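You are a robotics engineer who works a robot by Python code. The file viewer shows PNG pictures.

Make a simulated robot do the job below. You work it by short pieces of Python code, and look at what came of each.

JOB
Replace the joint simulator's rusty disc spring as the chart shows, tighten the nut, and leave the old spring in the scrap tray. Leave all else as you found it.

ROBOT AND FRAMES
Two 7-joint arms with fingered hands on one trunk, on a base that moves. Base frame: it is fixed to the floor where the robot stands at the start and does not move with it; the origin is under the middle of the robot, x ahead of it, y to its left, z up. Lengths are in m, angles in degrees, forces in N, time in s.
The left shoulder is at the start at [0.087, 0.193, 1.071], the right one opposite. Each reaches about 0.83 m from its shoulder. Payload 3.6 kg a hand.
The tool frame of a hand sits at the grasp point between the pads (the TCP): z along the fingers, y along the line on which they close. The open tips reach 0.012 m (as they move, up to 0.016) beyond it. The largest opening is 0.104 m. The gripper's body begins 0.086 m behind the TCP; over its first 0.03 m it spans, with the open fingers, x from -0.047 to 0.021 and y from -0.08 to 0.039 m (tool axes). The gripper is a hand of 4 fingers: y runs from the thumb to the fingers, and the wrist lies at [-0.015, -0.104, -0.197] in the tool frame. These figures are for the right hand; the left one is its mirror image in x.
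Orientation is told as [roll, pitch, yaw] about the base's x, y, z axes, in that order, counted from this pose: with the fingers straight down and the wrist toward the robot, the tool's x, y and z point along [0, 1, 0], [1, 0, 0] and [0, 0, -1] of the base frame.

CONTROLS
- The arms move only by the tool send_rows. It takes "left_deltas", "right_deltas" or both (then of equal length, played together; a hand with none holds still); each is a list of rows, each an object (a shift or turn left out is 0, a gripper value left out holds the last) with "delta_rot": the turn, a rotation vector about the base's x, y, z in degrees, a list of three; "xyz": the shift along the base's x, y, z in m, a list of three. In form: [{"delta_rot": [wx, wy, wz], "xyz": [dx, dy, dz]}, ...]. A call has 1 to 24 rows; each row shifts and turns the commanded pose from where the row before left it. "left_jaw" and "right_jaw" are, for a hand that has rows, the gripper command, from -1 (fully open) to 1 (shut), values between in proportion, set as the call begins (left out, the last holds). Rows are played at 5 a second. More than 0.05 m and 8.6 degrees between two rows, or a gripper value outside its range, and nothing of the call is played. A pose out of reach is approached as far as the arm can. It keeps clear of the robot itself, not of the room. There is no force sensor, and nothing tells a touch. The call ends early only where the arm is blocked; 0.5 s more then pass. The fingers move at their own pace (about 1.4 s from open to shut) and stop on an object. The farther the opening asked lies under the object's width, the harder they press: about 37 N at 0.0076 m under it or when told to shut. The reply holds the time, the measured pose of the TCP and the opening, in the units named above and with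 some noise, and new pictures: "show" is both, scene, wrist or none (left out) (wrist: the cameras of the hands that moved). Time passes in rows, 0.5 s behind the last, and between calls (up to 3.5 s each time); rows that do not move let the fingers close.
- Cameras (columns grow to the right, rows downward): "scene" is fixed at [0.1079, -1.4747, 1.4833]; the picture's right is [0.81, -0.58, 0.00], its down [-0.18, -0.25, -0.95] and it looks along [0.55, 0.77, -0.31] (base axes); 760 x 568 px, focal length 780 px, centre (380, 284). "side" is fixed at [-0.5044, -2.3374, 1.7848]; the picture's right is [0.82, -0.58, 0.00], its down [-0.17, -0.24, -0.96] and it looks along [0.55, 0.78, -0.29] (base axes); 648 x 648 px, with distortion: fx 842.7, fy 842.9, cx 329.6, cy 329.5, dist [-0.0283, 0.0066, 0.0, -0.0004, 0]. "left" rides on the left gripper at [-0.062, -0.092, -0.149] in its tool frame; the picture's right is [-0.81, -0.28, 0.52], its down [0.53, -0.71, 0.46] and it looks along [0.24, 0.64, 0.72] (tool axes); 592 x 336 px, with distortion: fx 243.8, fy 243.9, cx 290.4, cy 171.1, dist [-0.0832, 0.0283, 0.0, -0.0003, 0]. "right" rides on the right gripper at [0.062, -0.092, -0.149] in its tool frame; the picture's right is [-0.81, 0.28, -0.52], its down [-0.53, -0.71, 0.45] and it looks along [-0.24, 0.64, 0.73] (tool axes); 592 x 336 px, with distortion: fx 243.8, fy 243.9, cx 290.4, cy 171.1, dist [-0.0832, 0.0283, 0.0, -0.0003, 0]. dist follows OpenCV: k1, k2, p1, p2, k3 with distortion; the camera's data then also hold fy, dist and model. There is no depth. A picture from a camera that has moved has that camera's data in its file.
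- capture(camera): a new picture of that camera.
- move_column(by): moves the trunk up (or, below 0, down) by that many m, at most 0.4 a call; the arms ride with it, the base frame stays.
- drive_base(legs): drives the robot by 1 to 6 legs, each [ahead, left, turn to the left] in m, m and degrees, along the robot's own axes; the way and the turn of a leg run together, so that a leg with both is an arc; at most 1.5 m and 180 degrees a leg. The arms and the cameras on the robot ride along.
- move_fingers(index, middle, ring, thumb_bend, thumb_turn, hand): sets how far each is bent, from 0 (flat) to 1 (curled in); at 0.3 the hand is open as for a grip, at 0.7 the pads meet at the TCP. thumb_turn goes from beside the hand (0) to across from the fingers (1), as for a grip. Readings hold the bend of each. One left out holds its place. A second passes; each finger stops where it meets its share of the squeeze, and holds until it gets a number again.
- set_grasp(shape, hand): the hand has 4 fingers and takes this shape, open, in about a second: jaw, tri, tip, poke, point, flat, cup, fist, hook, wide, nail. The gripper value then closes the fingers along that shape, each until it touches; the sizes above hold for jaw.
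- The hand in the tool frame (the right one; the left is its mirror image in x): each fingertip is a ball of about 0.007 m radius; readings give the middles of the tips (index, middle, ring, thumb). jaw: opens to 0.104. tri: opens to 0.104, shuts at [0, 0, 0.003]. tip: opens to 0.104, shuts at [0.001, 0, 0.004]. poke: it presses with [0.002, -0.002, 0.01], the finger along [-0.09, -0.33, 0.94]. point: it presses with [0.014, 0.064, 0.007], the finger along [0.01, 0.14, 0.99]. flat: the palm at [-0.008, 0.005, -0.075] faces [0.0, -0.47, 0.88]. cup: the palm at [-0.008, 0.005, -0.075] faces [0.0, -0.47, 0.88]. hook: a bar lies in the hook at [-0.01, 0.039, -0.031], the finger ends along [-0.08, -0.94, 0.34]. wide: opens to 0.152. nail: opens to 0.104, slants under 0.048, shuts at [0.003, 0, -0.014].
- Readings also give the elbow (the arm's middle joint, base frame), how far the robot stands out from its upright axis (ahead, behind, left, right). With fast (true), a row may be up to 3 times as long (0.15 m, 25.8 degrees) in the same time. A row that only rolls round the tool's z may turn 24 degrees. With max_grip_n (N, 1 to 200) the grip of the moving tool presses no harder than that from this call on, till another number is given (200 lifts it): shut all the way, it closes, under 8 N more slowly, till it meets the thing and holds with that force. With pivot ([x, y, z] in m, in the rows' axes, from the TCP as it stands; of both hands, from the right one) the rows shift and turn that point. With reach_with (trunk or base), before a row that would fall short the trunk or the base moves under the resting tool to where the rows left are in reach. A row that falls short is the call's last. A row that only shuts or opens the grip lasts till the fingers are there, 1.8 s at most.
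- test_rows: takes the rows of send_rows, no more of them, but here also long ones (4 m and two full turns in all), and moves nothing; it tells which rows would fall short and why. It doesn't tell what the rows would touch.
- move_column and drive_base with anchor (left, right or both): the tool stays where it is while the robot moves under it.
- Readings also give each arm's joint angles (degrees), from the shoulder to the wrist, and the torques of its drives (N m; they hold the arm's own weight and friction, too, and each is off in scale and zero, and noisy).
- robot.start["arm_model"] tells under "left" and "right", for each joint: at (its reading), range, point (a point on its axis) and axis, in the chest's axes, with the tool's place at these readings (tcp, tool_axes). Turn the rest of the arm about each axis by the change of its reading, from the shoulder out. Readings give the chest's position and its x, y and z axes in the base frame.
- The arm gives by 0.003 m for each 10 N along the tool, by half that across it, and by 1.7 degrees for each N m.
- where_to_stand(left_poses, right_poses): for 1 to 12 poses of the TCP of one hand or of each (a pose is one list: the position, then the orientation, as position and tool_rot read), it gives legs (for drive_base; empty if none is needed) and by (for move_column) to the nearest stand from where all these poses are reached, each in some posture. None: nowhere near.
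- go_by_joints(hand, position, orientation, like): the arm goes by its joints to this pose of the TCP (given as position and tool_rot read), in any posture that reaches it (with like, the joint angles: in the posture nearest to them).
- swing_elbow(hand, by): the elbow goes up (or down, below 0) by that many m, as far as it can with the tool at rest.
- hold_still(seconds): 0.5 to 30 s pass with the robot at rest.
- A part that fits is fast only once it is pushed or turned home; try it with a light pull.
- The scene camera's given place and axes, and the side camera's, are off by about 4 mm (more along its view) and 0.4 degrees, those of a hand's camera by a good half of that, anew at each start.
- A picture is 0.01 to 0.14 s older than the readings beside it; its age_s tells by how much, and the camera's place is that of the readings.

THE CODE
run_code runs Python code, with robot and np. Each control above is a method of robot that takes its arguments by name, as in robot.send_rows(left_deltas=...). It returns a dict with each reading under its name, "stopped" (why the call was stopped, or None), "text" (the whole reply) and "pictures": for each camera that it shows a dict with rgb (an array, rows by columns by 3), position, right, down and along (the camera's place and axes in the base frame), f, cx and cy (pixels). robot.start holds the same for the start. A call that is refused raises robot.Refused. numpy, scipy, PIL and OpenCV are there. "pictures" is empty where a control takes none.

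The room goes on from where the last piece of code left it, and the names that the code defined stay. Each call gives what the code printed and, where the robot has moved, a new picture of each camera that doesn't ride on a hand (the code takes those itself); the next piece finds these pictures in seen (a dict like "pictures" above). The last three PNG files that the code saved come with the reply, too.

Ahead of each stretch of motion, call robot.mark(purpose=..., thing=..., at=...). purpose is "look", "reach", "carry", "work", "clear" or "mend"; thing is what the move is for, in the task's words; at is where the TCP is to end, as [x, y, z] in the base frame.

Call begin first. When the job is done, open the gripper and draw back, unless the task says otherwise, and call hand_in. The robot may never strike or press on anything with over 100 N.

Request:
begin()

```text
The code runs in /workdir/runs/start0.
clock: 0.0
left_position: [0.5181, 0.2145, 1.0905]
left_tool_rot: [-0.1, -0.1, 0.0]
left_width: 0.1036
left_shape: jaw
left_bend: [0.3, 0.3, 0.3, 0.3, 0.97]
left_fingertips: [[-0.0067, 0.0576, 0.0028], [0.0105, 0.0594, 0.0037], [0.0281, 0.0602, 0.0001], [0.0005, -0.0589, 0.002]]
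left_joint angles: [119.9, 45.4, -39.0, 109.4, 67.8, -115.2, 46.2]
left_joint torques: [11.6, 0.26, 5.27, 0.73, -0.46, 0.54, 0.0]
left_elbow: [0.3221, 0.4036, 1.0733]
right_position: [0.5093, -0.2069, 1.1109]
right_tool_rot: [0.0, -0.1, 0.0]
right_width: 0.1036
right_shape: jaw
right_bend: [0.3, 0.3, 0.3, 0.3, 0.97]
right_fingertips: [[0.006, 0.0583, 0.0028], [-0.0116, 0.0589, 0.0038], [-0.0275, 0.0585, -0.0002], [0.0004, -0.0595, 0.0021]]
right_joint angles: [126.4, 46.0, -43.5, 108.7, -107.8, 114.9, -131.1]
right_joint torques: [13.39, 0.43, 4.15, -0.13, -0.34, -0.33, -0.08]
right_elbow: [0.3149, -0.4017, 1.0987]
trunk travel left (down, up): [-0.3, 0.236]
robot x, y, heading: [0.0012, 0.0006, -0.1]
stands out: [0.595, 0.284, 0.481, 0.482]
chest position: [0.0704, 0.0005, 1.0808]
chest axes: [[0.8266, 0.0, -0.5628], [0.0, 1.0, 0.0], [0.5628, 0.0, 0.8266]]
at 0 s; pictures: scene, side
```

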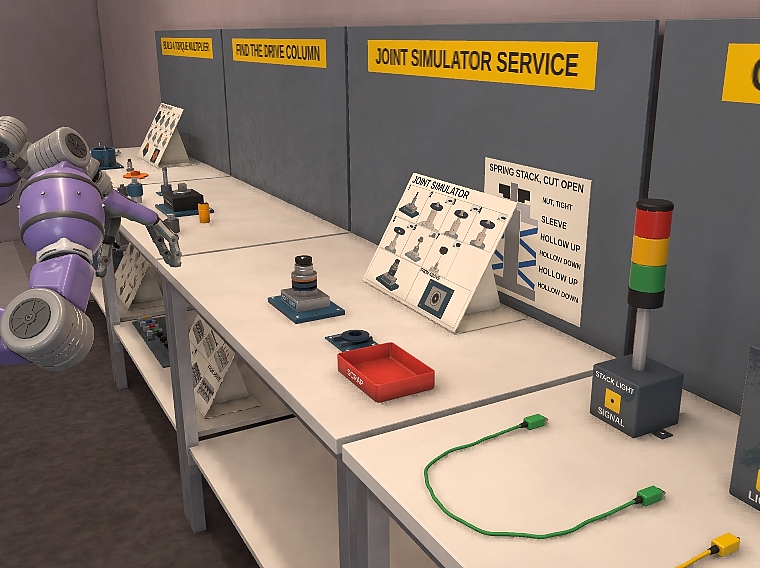

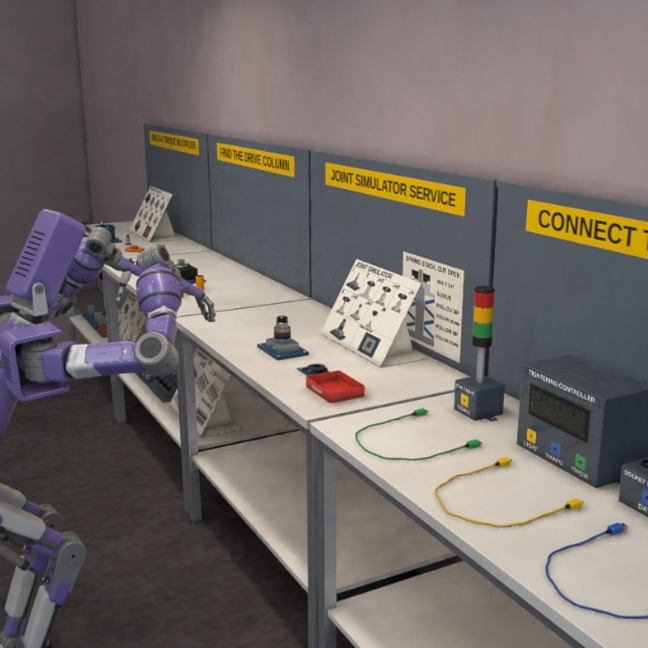

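```python
from PIL import Image
import cv2, os
print(robot.start.keys())
print(robot.start['arm_model'])
def cap(c):
    r=robot.capture(camera=c)
    return r['pictures'][c]
P={c:cap(c) for c in ['scene','side','left','right']}
for c,p in P.items():
    print(c,{k:v for k,v in p.items() if k!='rgb'})
def save(im,name,box=None,s=1):
    if isinstance(im,dict): im=im['rgb']
    I=Image.fromarray(np.asarray(im).astype('uint8'))
    if box: I=I.crop(box)
    if s!=1: I=I.resize((int(I.width*s),int(I.height*s)),Image.BICUBIC)
    I.save(name)
save(P['scene'],'a.png',(350,140,610,350),5)
save(P['left'],'l.png',None,2)
save(P['right'],'r.png',None,2)
```

```text
dict_keys(['stopped', 'text', 'clock', 'left_position', 'left_tool_rot', 'left_width', 'left_shape', 'left_bend', 'left_fingertips', 'left_joint angles', 'left_joint torques', 'left_elbow', 'right_position', 'right_tool_rot', 'right_width', 'right_shape', 'right_bend', 'right_fingertips', 'right_joint angles', 'right_joint torques', 'right_elbow', 'trunk travel left (down, up)', 'robot x, y, heading', 'stands out', 'chest position', 'chest axes', 'pictures', 'arm_model'])
{'left': {'at': [119.9, 45.35, -39.02, 109.4, 67.77, -115.17, 46.23], 'range': [[-66.0, 170.0], [-23.0, 147.0], [-147.0, 147.0], [2.0, 144.0], [-164.0, 164.0], [-115.0, 115.0], [-172.0, 172.0]], 'point': [[0.02, 0.1246, 0.0], [0.02, 0.1926, 0.0], [0.077, 0.2592, 0.0328], [0.2101, 0.4017, 0.1355], [0.2083, 0.3567, 0.221], [0.1689, 0.2287, 0.3639], [0.2209, 0.2287, 0.3462]], 'axis': [[0.0, -1.0, 0.0], [-0.4985, 0.0, 0.8669], [-0.6092, -0.7115, -0.3503], [0.793, -0.546, -0.2702], [0.2014, 0.6536, -0.7296], [-0.2322, -0.6917, -0.6838], [-0.9469, 0.0, 0.3215]], 'slides': [False, False, False, False, False, False, False], 'tcp': [0.3662, 0.2137, 0.2596], 'tool_axes':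 [[0.0, 1.0, 0.0001], [0.8267, 0.0, 0.5627], [0.5627, 0.0001, -0.8267]]}, 'right': {'at': [126.38, 46.04, -43.53, 108.69, -107.78, 114.93, -131.09], 'range': [[-66.0, 170.0], [-23.0, 147.0], [-147.0, 147.0], [2.0, 144.0], [-164.0, 164.0], [-115.0, 115.0], [-172.0, 172.0]], 'point': [[0.02, -0.1246, 0.0], [0.02, -0.1926, 0.0], [0.0723, -0.26, 0.0385], [0.1935, -0.4033, 0.1541], [0.1894, -0.3557, 0.2381], [0.1486, -0.2218, 0.3751], [0.2007, -0.2218, 0.3575]], 'axis': [[0.0, -1.0, 0.0], [0.5932, 0.0, -0.8051], [0.5588, -0.7199, 0.4117], [-0.8287, -0.5032, 0.2449], [-0.2083, 0.6835, 0.6996], [-0.2417, 0.6571, -0.714], [0.9472, 0.0, -0.3206]], 'slides': [False, False, False, False, False, False, False], 'tcp': [0.346, -0.2068, 0.271], 'tool_axes': [[-0.0001, 1.0, -0.0002], [0.8261, 0.0002, 0.5636], [0.5636, -0.0001, -0.8261]]}}
scene {'position': array([ 0.1079, -1.4747,  1.4833]), 'right': array([ 0.8142, -0.5806,  0.    ]), 'down': array([-0.1786, -0.2504, -0.9515]), 'along': array([ 0.5524,  0.7747, -0.3076]), 'f': 780.3, 'cx': 380.0, 'cy': 284.0, 'age_s': 0.054}
side {'position': array([-0.5044, -2.3374,  1.7848]), 'right': array([ 0.8153, -0.5791,  0.    ]), 'down': array([-0.1676, -0.2359, -0.9572]), 'along': array([ 0.5543,  0.7804, -0.2894]), 'f': 842.7, 'cx': 329.6, 'cy': 329.5, 'fy': 842.9, 'dist': array([-0.0283,  0.0066,  0.    , -0.0004,  0.    ]), 'model': 'radial', 'age_s': 0.031}
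left {'position': array([0.4277, 0.1517, 1.2398]), 'right': array([-0.2744, -0.811 , -0.5166]), 'down': array([-0.7134,  0.532 , -0.4562]), 'along': array([ 0.6448,  0.2434, -0.7245]), 'f': 243.8, 'cx': 290.4, 'cy': 171.1, 'fy': 243.9, 'dist': array([-0.0832,  0.0283,  0.    , -0.0003,  0.    ]), 'model': 'radial', 'age_s': 0.038}
right {'position': array([ 0.4159, -0.146 ,  1.2593]), 'right': array([ 0.277 , -0.8094,  0.5178]), 'down': array([-0.7118, -0.535 , -0.4553]), 'along': array([ 0.6456, -0.2424, -0.7243]), 'f': 243.8, 'cx': 290.4, 'cy': 171.1, 'fy': 243.9, 'dist': array([-0.0832,  0.0283,  0.    , -0.0003,  0.    ]), 'model': 'radial', 'age_s': 0.055}
at 0 s; pictures: a.png, l.png, r.png
```

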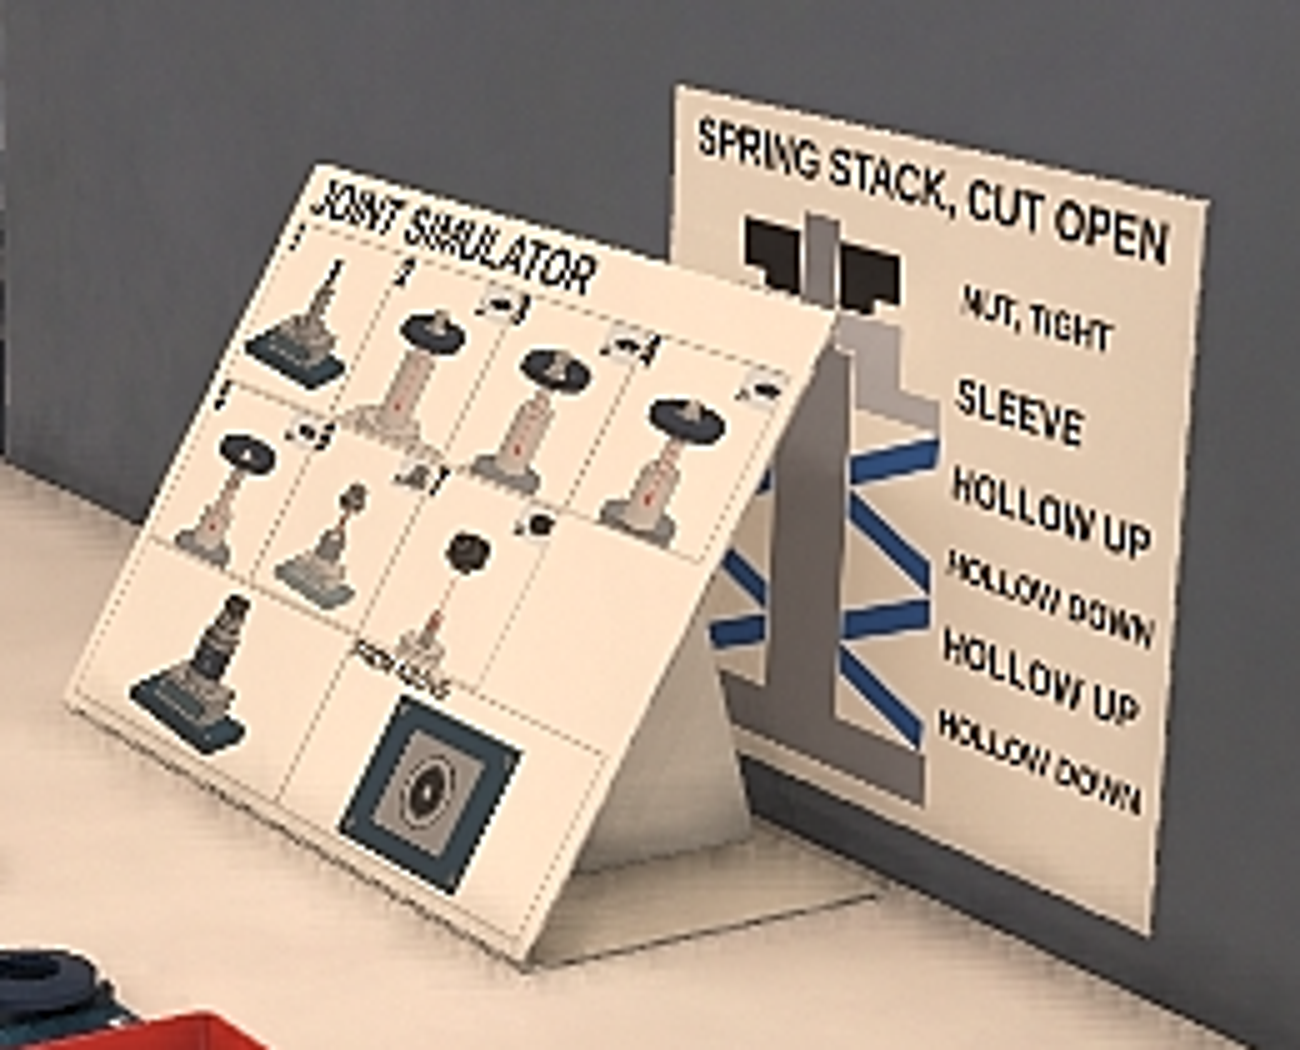

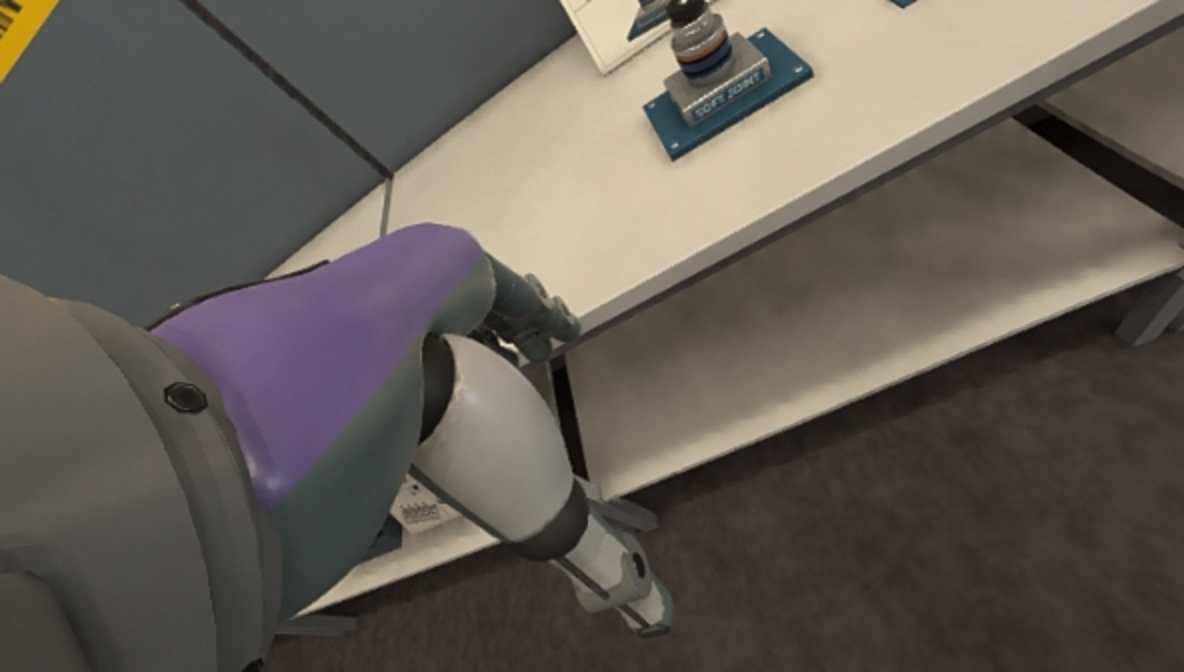

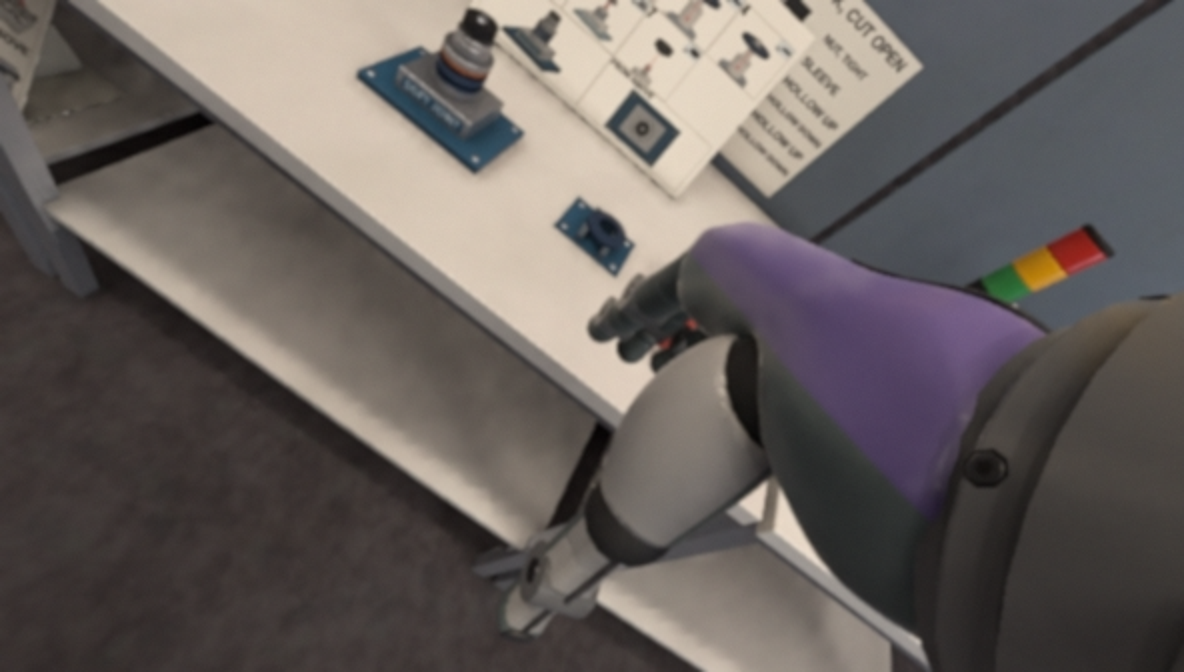

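```python
def avg(c,n=8):
    ps=[cap(c) for i in range(n)]
    p=dict(ps[-1]); p['rgb']=np.mean([q['rgb'].astype(float) for q in ps],0)
    for k in ['position','right','down','along']:
        p[k]=np.mean([q[k] for q in ps],0)
    return p
A={c:avg(c) for c in ['scene','side','left','right']}
save(A['scene'],'a.png',(255,240,365,335),11)
save(A['scene'],'b.png',(315,315,445,410),10)
save(A['left'],'l.png',(310,0,420,90),11)
print(robot.capture(camera='scene')['text'])
```

```text
taken
at 0 s; pictures: a.png, b.png, l.png
```

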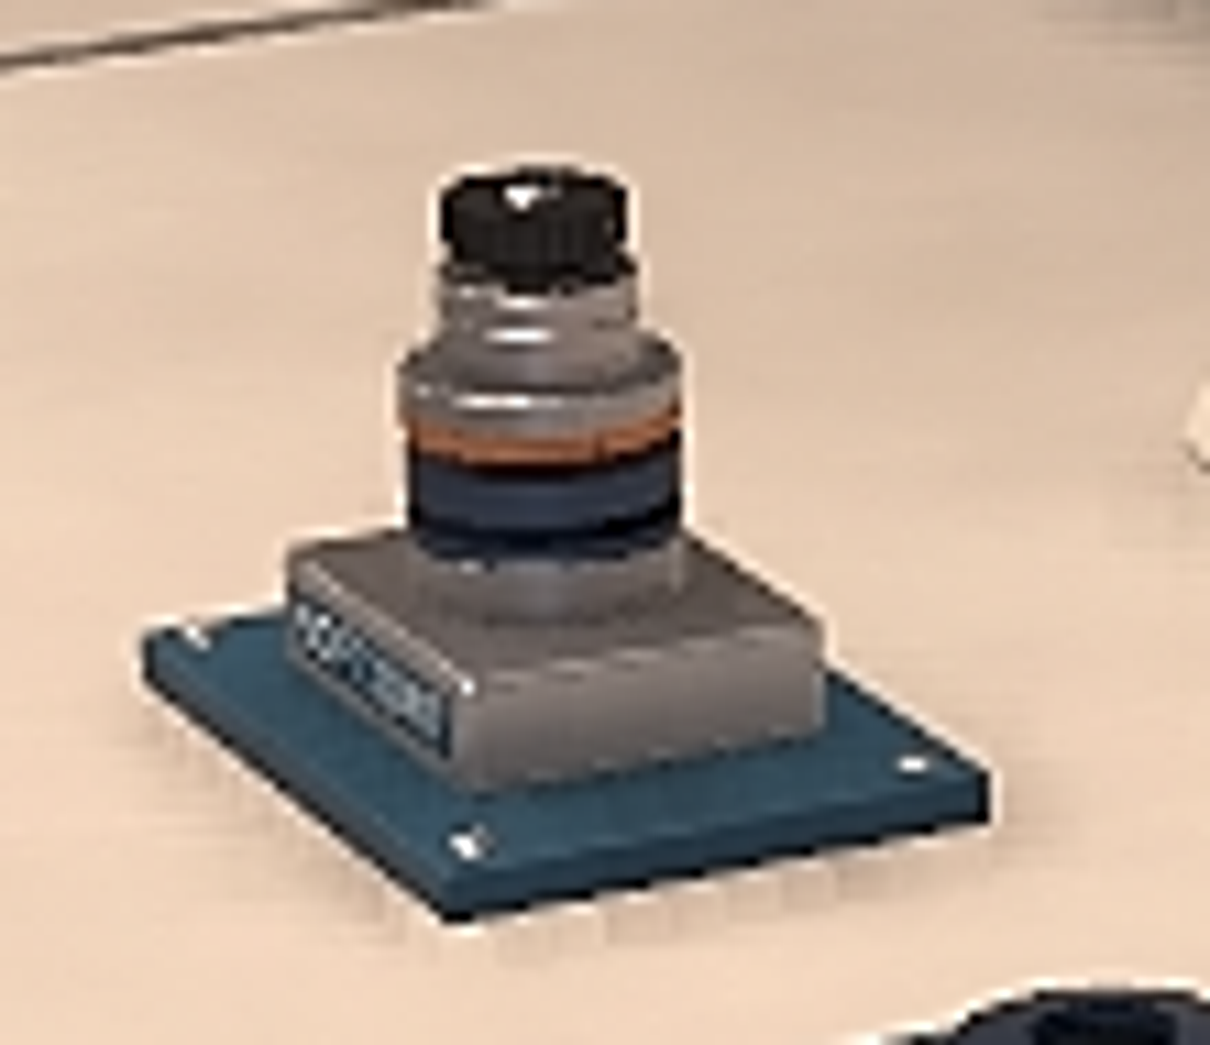

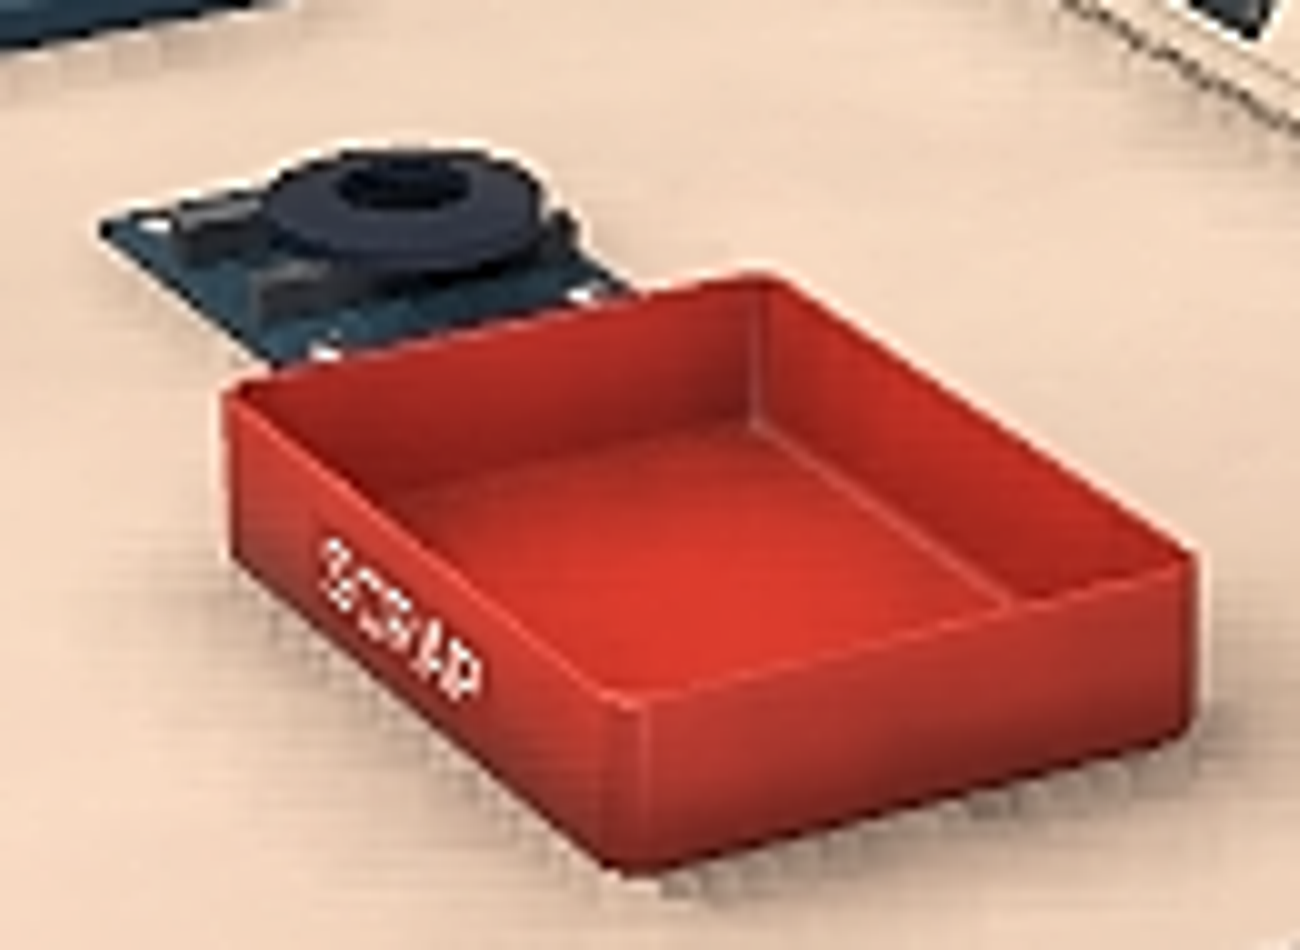

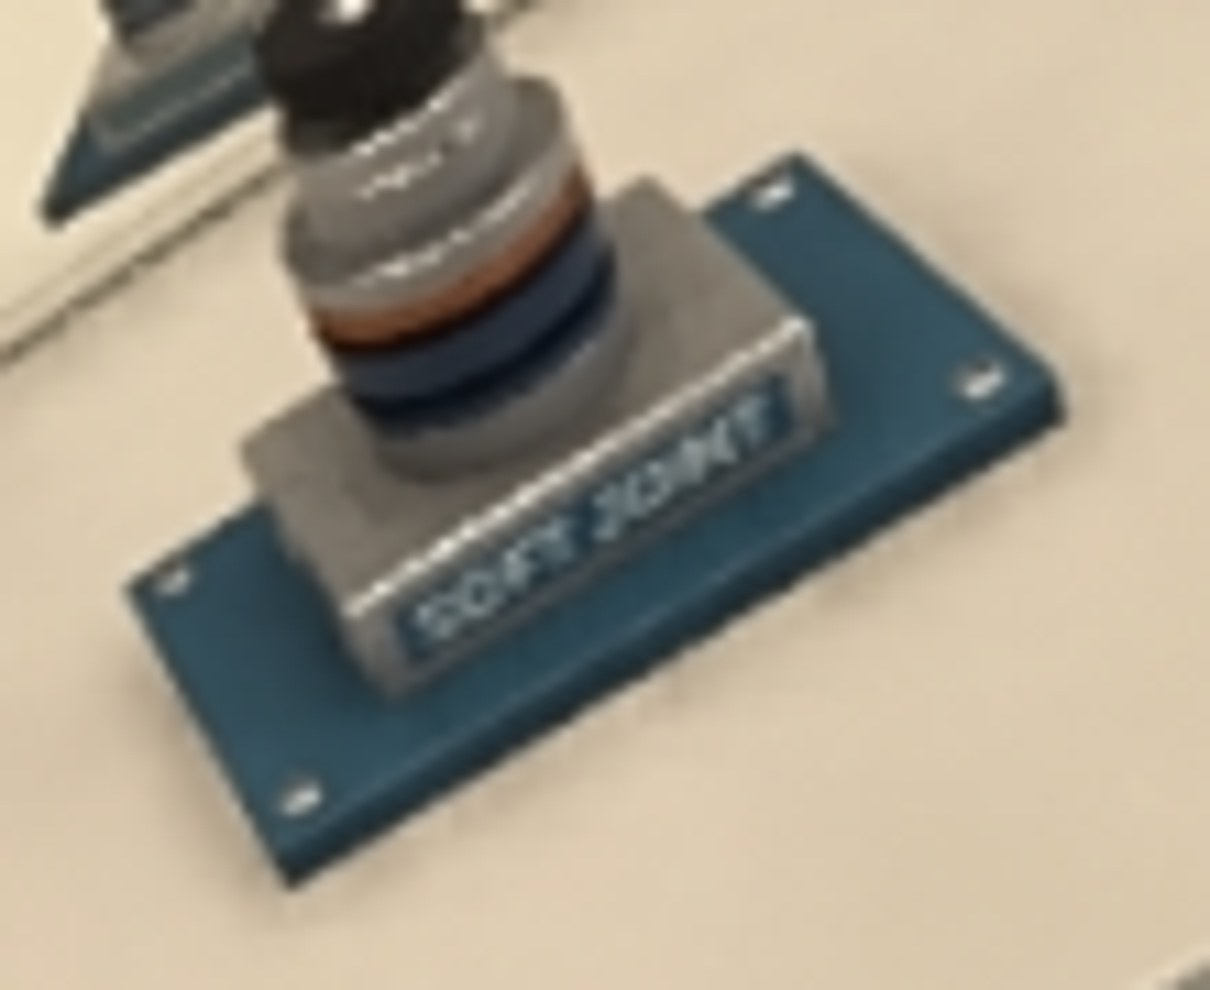

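```python
def Rc(p): 
    M=np.array([p['right'],p['down'],p['along']],float)
    U,S,Vt=np.linalg.svd(M); return U@Vt
def Kd(p):
    K=np.array([[p['f'],0,p['cx']],[0,p.get('fy',p['f']),p['cy']],[0,0,1.]])
    d=np.array(p.get('dist',np.zeros(5)),float)
    return K,d
def ray(p,uv):
    K,d=Kd(p)
    n=cv2.undistortPointsIter(np.array([[uv]],float),K,d,None,None,(3,50,1e-9))[0,0]
    v=Rc(p).T@np.array([n[0],n[1],1]); return np.array(p['position']),v/np.linalg.norm(v)
def proj(p,X):
    K,d=Kd(p); X=np.atleast_2d(X).astype(float)
    Y=(X-p['position'])@Rc(p).T
    return cv2.projectPoints(Y.reshape(-1,1,3),np.zeros(3),np.zeros(3),K,d)[0].reshape(-1,2)
def tri(obs):
    M=np.zeros((3,3));b=np.zeros(3)
    for p,uv in obs:
        o,v=ray(p,uv); Q=np.eye(3)-np.outer(v,v); M+=Q;b+=Q@o
    X=np.linalg.solve(M,b)
    return X,[np.round(proj(p,X)[0]-uv,1) for p,uv in obs]
def onz(p,uv,z):
    o,v=ray(p,uv); return o+v*(z-o[2])/v[2]
save(A['right'],'r.png',(170,0,280,90),11)
save(A['right'],'r2.png',(265,85,335,145),16)
save(A['side'],'s.png',(250,305,375,410),10)
```

```text
at 0 s; pictures: r.png, r2.png, s.png
```

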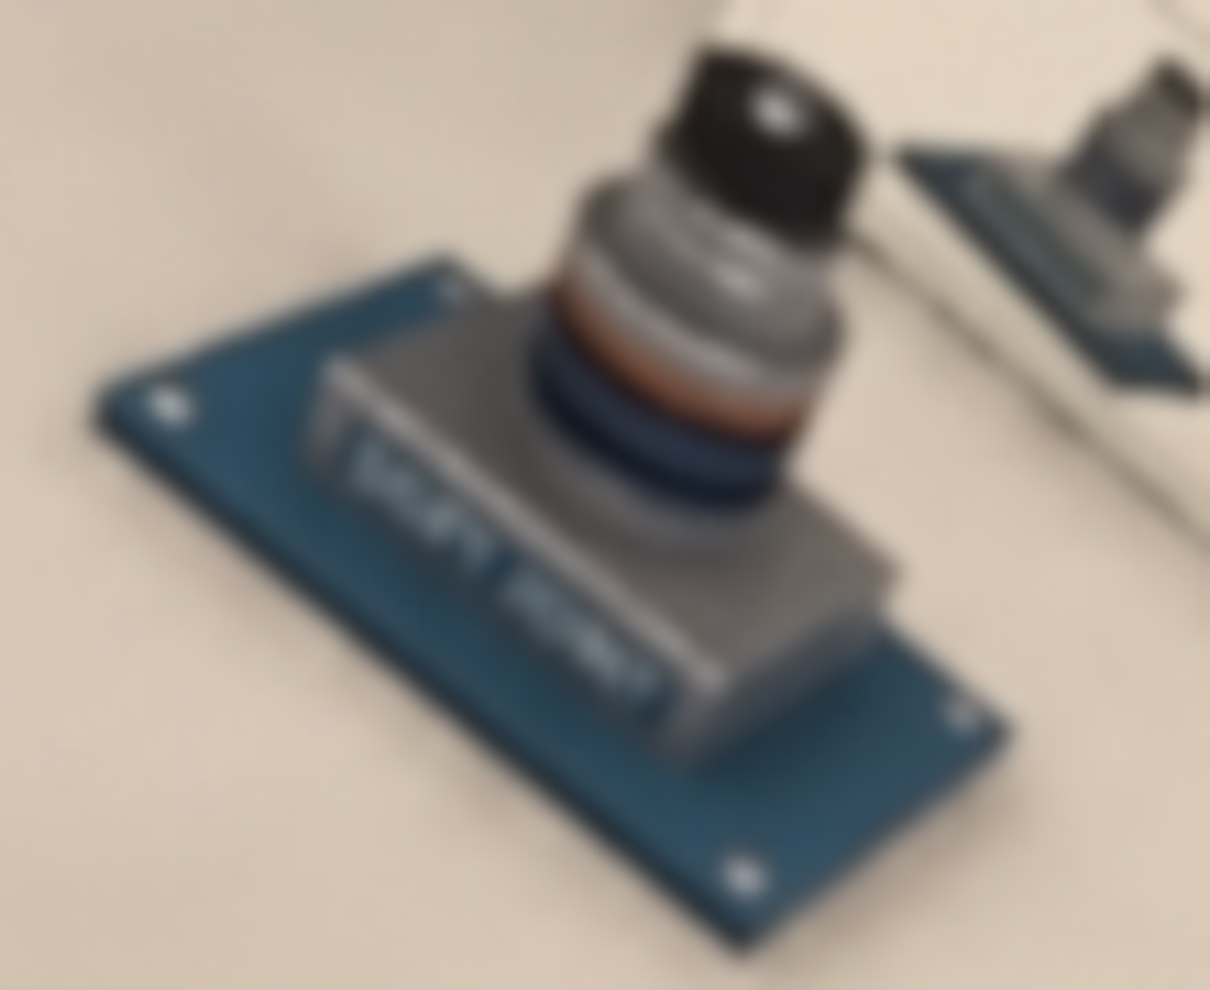

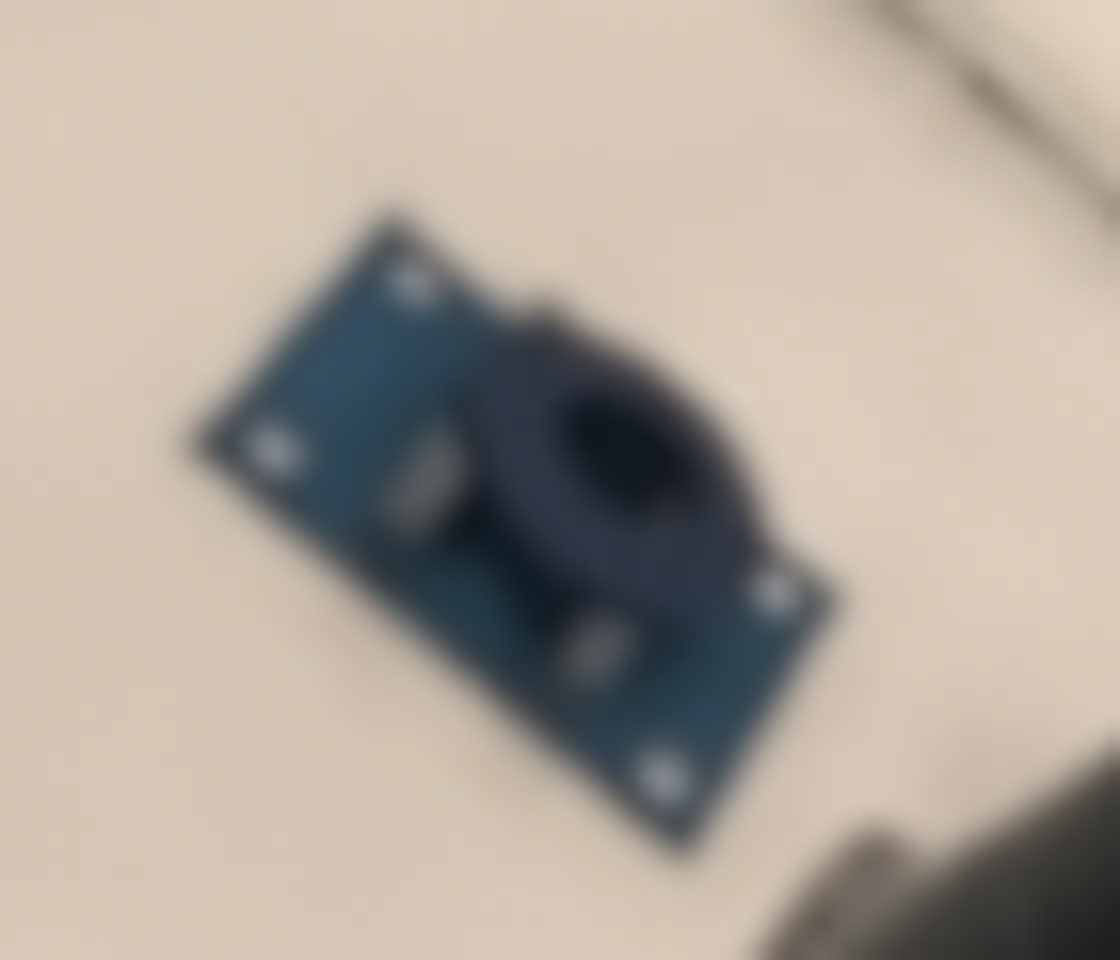

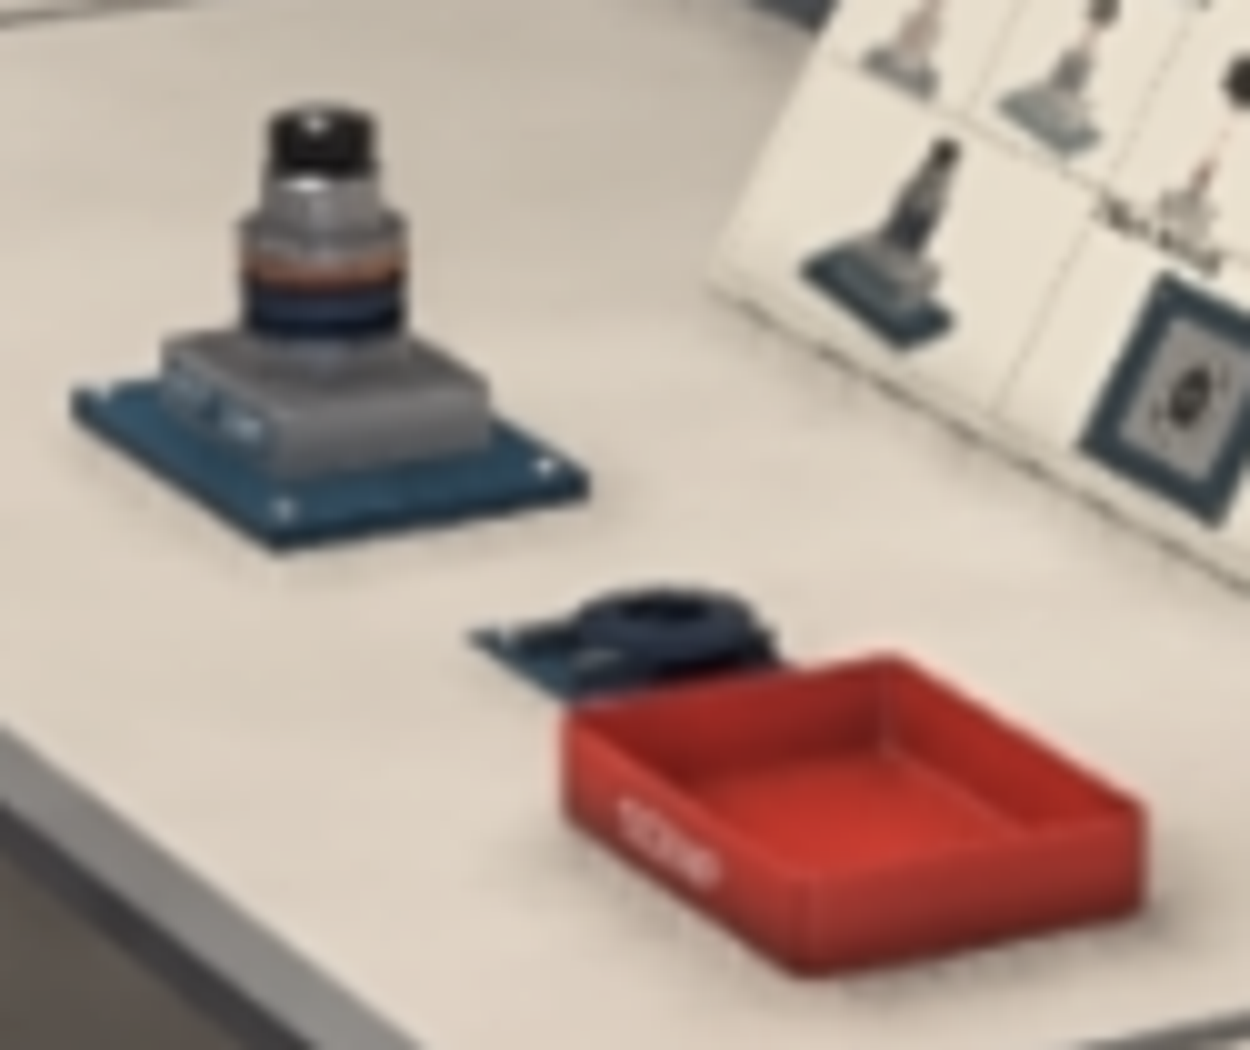

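```python
def px(box,s,u,v): return np.array([box[0]+u/s-0.5,box[1]+v/s-0.5])
sc=lambda u,v:(A['scene'],px((255,240),11,u,v))
sc2=lambda u,v:(A['scene'],px((315,315),10,u,v))
le=lambda u,v:(A['left'],px((310,0),11,u,v))
ri=lambda u,v:(A['right'],px((170,0),11,u,v))
ri2=lambda u,v:(A['right'],px((265,85),16,u,v))
si=lambda u,v:(A['side'],px((250,305),10,u,v))
pts={
'screw near-left':[sc(195,635),le(300,797),ri(168,405),si(100,395)],
'screw near-right':[sc(468,843),le(980,380),ri(743,876),si(283,508)],
'screw far-right':[sc(912,765),le(772,190),ri(960,714),si(545,465)],
'screw far-left':[le(172,580),ri(450,288)],
'block near-right top':[sc(468,685),le(803,325),ri(718,680)],
'block near-left top':[sc(292,560),le(348,612),ri(335,368)],
'stud':[sc(532,192),le(345,0),ri(775,108),si(320,124)],
'plate nr bottom':[sc(455,922),le(1065,420),ri(742,957),si(278,552)],
'plate nl bottom':[sc(142,672),le(290,888),ri(92,425),si(72,415)],
'rest screw nl':[sc2(155,222),ri2(272,450),si(505,635)],
'rest screw nr':[sc2(325,352),ri2(662,778)],
'rest screw fr':[sc2(583,293),ri2(772,590)],
'hole':[sc2(403,182),ri2(628,455),si(665,610)],
}
for k,o in pts.items():
    X,e=tri(o); print(k,X.round(4),e)
    if len(o)>2 and 'rest' not in k and k!='hole':
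        X,e=tri(o[1:3]); print('    hands',X.round(4),e)
```

```text
screw near-left [0.9098 0.0797 0.8908] [array([1.3, 0.1]), array([0.4, 1.2]), array([ 0.8, -0.1]), array([-0.9, -0.5])]
    hands [0.9065 0.0795 0.8941] [array([0.5, 0.7]), array([ 0.4, -0.7])]
screw near-right [ 0.8922 -0.0677  0.8917] [array([1.4, 0.1]), array([0.2, 0.8]), array([ 0.6, -0.5]), array([-1. , -0.1])]
    hands [ 0.8904 -0.0673  0.893 ] [array([0.4, 0.7]), array([ 0.4, -0.6])]
screw far-right [ 0.9894 -0.0794  0.8917] [array([ 1.4, -0.1]), array([0.2, 1. ]), array([ 0.6, -0.2]), array([-0.9, -0.3])]
    hands [ 0.9859 -0.0787  0.8944] [array([0.4, 0.6]), array([ 0.3, -0.6])]
screw far-left [1.0018 0.0682 0.8953] [array([0.4, 0.6]), array([ 0.3, -0.6])]
block near-right top [ 0.9043 -0.0432  0.9173] [array([ 0.2, -0.6]), array([0.3, 0.7]), array([0.1, 0.1])]
    hands [ 0.9037 -0.0431  0.9186] [array([0.2, 0.3]), array([ 0.2, -0.3])]
block near-left top [0.9171 0.0534 0.9157] [array([ 0.3, -0.8]), array([0.4, 1. ]), array([0.3, 0.1])]
    hands [0.9159 0.0534 0.9177] [array([0.3, 0.5]), array([ 0.2, -0.5])]
stud [9.5120e-01 9.0000e-04 1.0003e+00] [array([1.6, 0.2]), array([0.1, 1.3]), array([0.9, 0.2]), array([-1.2, -0.6])]
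    hands [0.9462 0.0013 1.0034] [array([0.4, 0.6]), array([ 0.3, -0.6])]
plate nr bottom [ 0.8835 -0.077   0.88  ] [array([1.4, 0. ]), array([-0.2,  0.5]), array([ 0.7, -0.1]), array([-1.2,  0. ])]
    hands [ 0.8801 -0.0762  0.8824] [array([0.2, 0.3]), array([ 0.2, -0.3])]
plate nl bottom [0.9032 0.0909 0.8804] [array([1.6, 0.2]), array([0. , 0.5]), array([ 0.7, -0.1]), array([-1.3, -0.2])]
    hands [0.9001 0.0907 0.8826] [array([0.2, 0.4]), array([ 0.2, -0.4])]
rest screw nl [ 0.8962 -0.196   0.8832] [array([1.3, 0.6]), array([ 0.2, -0.2]), array([-1. , -0.2])]
rest screw nr [ 0.8842 -0.2732  0.8845] [array([-0.1,  0.1]), array([ 0.1, -0.1])]
rest screw fr [ 0.9419 -0.2794  0.8848] [array([-0.2,  0.4]), array([ 0.2, -0.3])]
hole [ 0.9263 -0.2434  0.8998] [array([1.3, 0.9]), array([ 0.1, -0.2]), array([-0.9, -0.4])]
at 0 s; pictures: none, as the robot has not moved
```

```python
S=A['scene']
for n,uv in [('edge front-right corner',(337,441)),('edge front-left',(163,256)),('back left',(349,233)),('stand bottom left',(363,281)),('stand bottom right',(455,333)),('stand back',(525,319))]:
    print(n,onz(S,uv,0.88).round(3))
for n,uv in [('tray nl',(230,555)),('tray nr',(632,878)),('tray fr',(1198,725))]:
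    print(n,onz(*sc2(*uv),0.88).round(3))
for n,o in {'tray top nl':[sc2(225,392),si(562,715)],'tray top fl':[sc2(762,272),si(890,655)],'tray top fr':[sc2(1197,555),si(1145,805)],'tray top nr':[sc2(630,705),si(800,880)]}.items():
    print(n,tri(o)[0].round(3),[onz(*o[0],z).round(3) for z in (0.915,)])
print('stand top right',tri([(S,(517,203)),(A['right'],(407,20))]))
for poses in ([[0.949,0,0.99,0,0,y] for y in (-60,0,60,120)],[[0.949,0,0.99,0,0,y] for y in (0,60,120)]+[[0.925,-0.243,0.9,0,0,0],[0.9,-0.42,0.92,0,0,0]]):
    r=robot.where_to_stand(right_poses=poses); print(r['text'])
save(A['side'],'s.png',(0,190,260,648),2.5)
save(A['scene'],'a.png',(0,90,230,390),4)
```

```text
edge front-right corner [ 0.678 -0.56   0.88 ]
edge front-left [0.841 0.611 0.88 ]
back left [1.415 0.527 0.88 ]
stand bottom left [1.171 0.09  0.88 ]
stand bottom right [ 1.125 -0.32   0.88 ]
stand back [ 1.306 -0.346  0.88 ]
tray nl [ 0.822 -0.336  0.88 ]
tray nr [ 0.806 -0.489  0.88 ]
tray fr [ 0.923 -0.498  0.88 ]
tray top nl [ 0.81  -0.359  0.923] [array([ 0.82 , -0.339,  0.915])]
tray top fl [ 0.976 -0.299  0.889] [array([ 0.935, -0.35 ,  0.915])]
tray top fr [ 0.95  -0.466  0.895] [array([ 0.92 , -0.501,  0.915])]
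tray top nr [ 0.819 -0.472  0.902] [array([ 0.803, -0.493,  0.915])]
stand top right (array([ 1.25776117, -0.34917178,  1.14549088]), [array([-0.1,  0.7]), array([ 0.4, -0.5])])
legs: [[0.45, 0.075, 0.0]]
by: 0.0
legs: [[0.45, 0.075, 0.0]]
by: 0.0
at 0 s; pictures: scene, side, s.png, a.png
```

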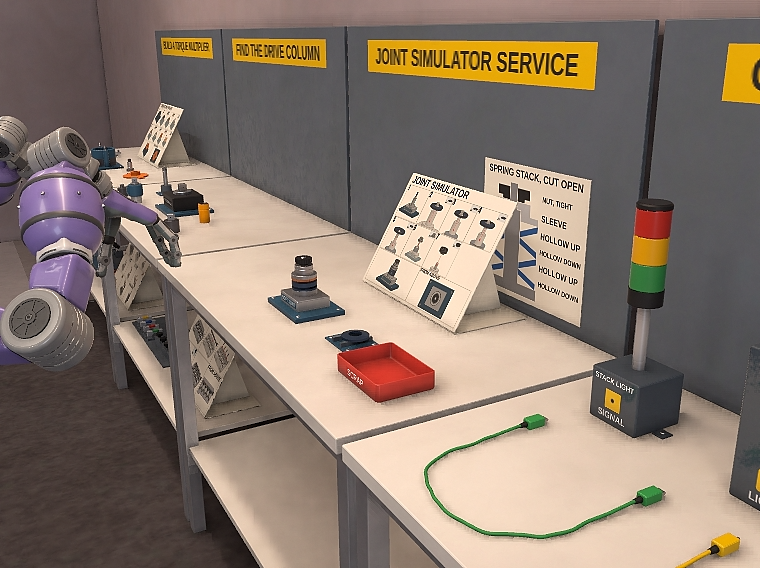

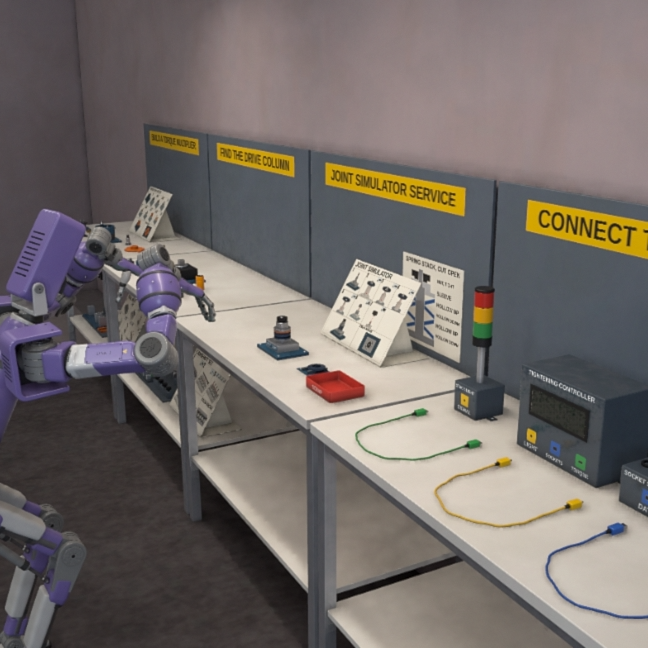

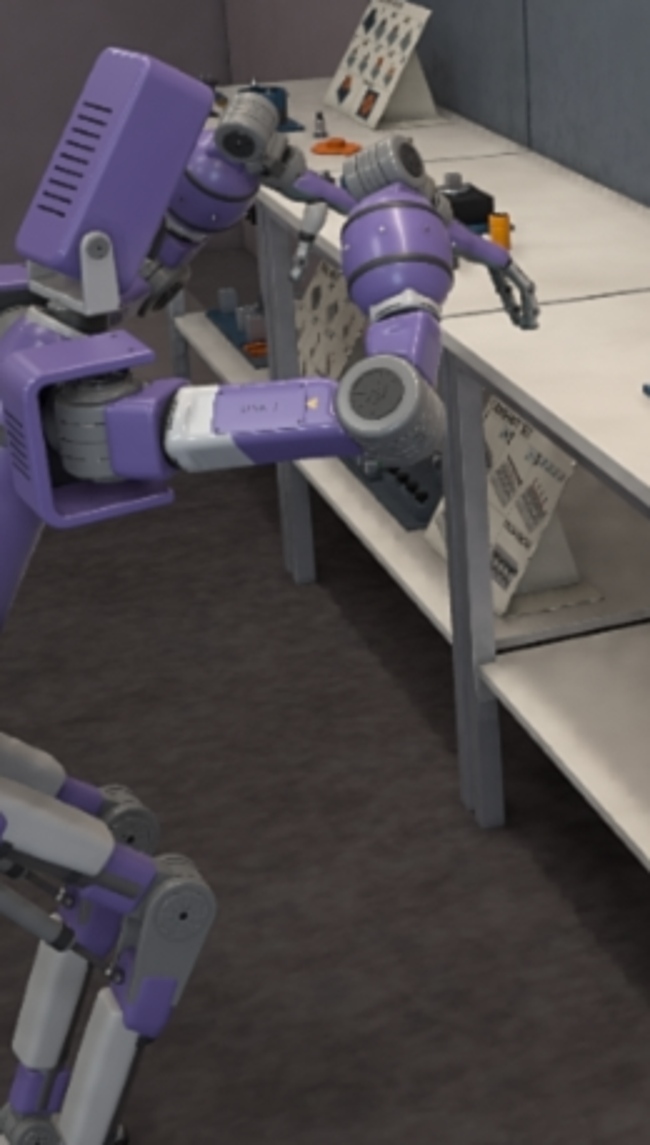

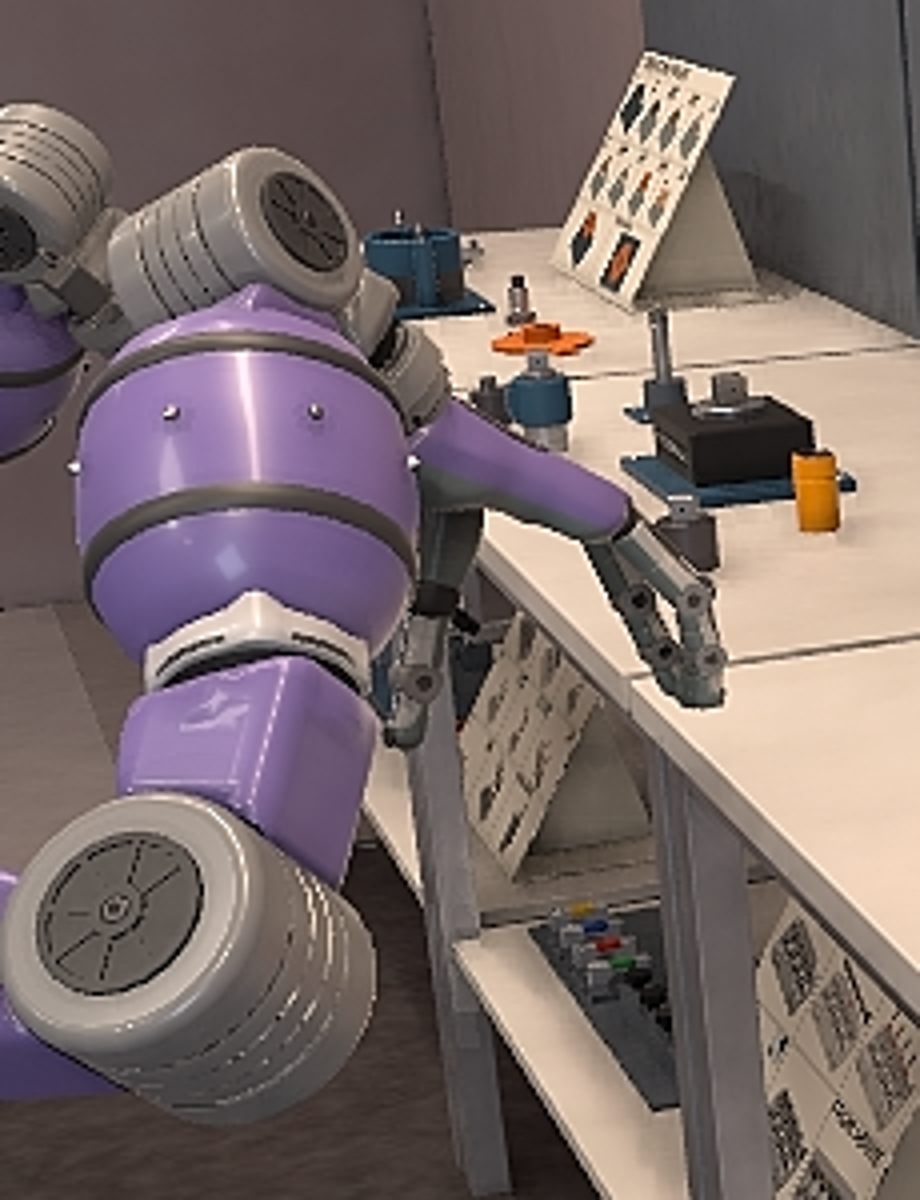

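```python
from scipy.spatial.transform import Rotation as Rot
from scipy.optimize import least_squares
AM=robot.start['arm_model']
R0=np.array([[0,1,0],[1,0,0],[0,0,-1.]]).T
def Rrpy(rpy): return Rot.from_euler('xyz',rpy,degrees=True).as_matrix()@R0
def rpyR(R): return Rot.from_matrix(R@R0.T).as_euler('xyz',degrees=True)
def rotm(a,t):
    K=np.array([[0,-a[2],a[1]],[a[2],0,-a[0]],[-a[1],a[0],0]]); return np.eye(3)+np.sin(t)*K+(1-np.cos(t))*K@K
def fk(h,q,full=False):
    m=AM[h]; R=np.eye(3); t=np.zeros(3); pts=[]; axs=[]
    for i in range(7):
        a=np.array(m['axis'][i]); a=a/np.linalg.norm(a); p=np.array(m['point'][i])
        pts.append(R@p+t); axs.append(R@a)
        Ri=rotm(a,np.radians(q[i]-m['at'][i]))
        t=R@(p-Ri@p)+t; R=R@Ri
    P=R@np.array(m['tcp'])+t; T=R@np.array(m['tool_axes']).T
    return (P,T,np.array(pts),np.array(axs)) if full else (P,T)
def ik(h,P,T,q0,margin=4,iters=60,elbw=0):
    m=AM[h]; lo=np.array(m['range'])[:,0]+margin; hi=np.array(m['range'])[:,1]-margin
    q=np.clip(np.array(q0,float),lo,hi)
    for it in range(iters):
        p,t,pts,axs=fk(h,q,True)
        e=np.r_[P-p,0.3*Rot.from_matrix(T@t.T).as_rotvec()]
        if np.linalg.norm(e)<2e-4: break
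        J=np.vstack([np.cross(axs,p-pts).T,0.3*axs.T])
        w=np.ones(7)
        for k in range(3):
            Jw=J*w
            dq=w*(Jw.T@np.linalg.solve(Jw@Jw.T+1e-4*np.eye(6),e))
            bad=((q<=lo+1e-6)&(dq<0))|((q>=hi-1e-6)&(dq>0))
            if not bad.any(): break
            w[bad]=0
        dq=np.degrees(dq); dq*=min(1,15/np.abs(dq).max())
        q=np.clip(q+dq,lo,hi)
    return q,np.linalg.norm(e)
def chest(x,y,hd,z,pitch,dx=0):
    Rz=Rot.from_euler('z',hd,degrees=True).as_matrix()
    return np.array([x,y,0])+Rz@np.array([dx,0,z]), Rz@Rot.from_euler('y',pitch,degrees=True).as_matrix()
def yawrange(h,C,P,y0):
    c,Rch=C; out=[]
    qs,e=ik(h,Rch.T@(P-c),Rch.T@Rrpy([0,0,y0]),AM[h]['at'],iters=200)
    if e>1e-3: return None
    for sg in (-1,1):
        q=qs.copy(); y=y0
        while abs(y-y0)<300:
            q2,e=ik(h,Rch.T@(P-c),Rch.T@Rrpy([0,0,y+sg*10]),q)
            if e>1e-3: break
            q=q2;y+=sg*10
        out.append(y)
    return out,qs.round(0)
for z,pitch,dx in [(1.08,34,0.07),(1.2,20,0.04),(1.31,3,0.0)]:
  for x in (0.42,0.5,0.56):
    for y in (-0.05,-0.15):
        print(z,x,y,yawrange('left',chest(x,y,-8,z,pitch,dx),np.array([0.949,0,0.995]),-30))
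print(robot.test_rows(left_deltas=[{'xyz':[0,0,-0.1]},{'delta_rot':[0,0,-90]},{'delta_rot':[0,0,-60]}])['text'])
```

```text
1.08 0.42 -0.05 ([-180, 120], array([ 107.,   42.,  -43.,  118.,   67., -100.,   39.]))
1.08 0.42 -0.15 ([-180, 120], array([100.,  58., -34., 119.,  76., -94.,  27.]))
1.08 0.5 -0.05 ([-230, 80], array([ 107.,   44.,  -40.,  134.,   73., -106.,   52.]))
1.08 0.5 -0.15 ([-200, 60], array([ 95.,  66., -26., 135.,  83., -96.,  37.]))
1.08 0.56 -0.05 None
1.08 0.56 -0.15 None
1.2 0.42 -0.05 ([-210, 120], array([ 80.,  46., -53., 116.,  55., -82.,  37.]))
1.2 0.42 -0.15 ([-210, 120], array([ 72.,  62., -44., 117.,  64., -74.,  25.]))
1.2 0.5 -0.05 ([-240, 100], array([ 77.,  50., -52., 134.,  53., -88.,  48.]))
1.2 0.5 -0.15 ([-230, 80], array([ 65.,  72., -40., 135.,  64., -73.,  36.]))
1.2 0.56 -0.05 None
1.2 0.56 -0.15 None
1.31 0.42 -0.05 ([-150, 130], array([ 57.,  43., -63., 102.,  46., -64.,  34.]))
1.31 0.42 -0.15 ([-180, 120], array([ 51.,  57., -57., 104.,  56., -57.,  22.]))
1.31 0.5 -0.05 ([-230, 80], array([ 52.,  49., -64., 121.,  39., -69.,  45.]))
1.31 0.5 -0.15 ([-220, 90], array([ 43.,  66., -55., 122.,  48., -57.,  34.]))
1.31 0.56 -0.05 ([-250, 60], array([ 48.,  52., -66., 133.,  33., -74.,  53.]))
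1.31 0.56 -0.15 ([-240, 70], array([ 37.,  73., -55., 135.,  41., -57.,  44.]))
every row is in reach
left fingertips at the last pose, as now bent (base frame): [[0.466, 0.19, 0.987], [0.473, 0.175, 0.986], [0.481, 0.159, 0.99], [0.57, 0.243, 0.988]]
at 0 s; pictures: scene, side
```

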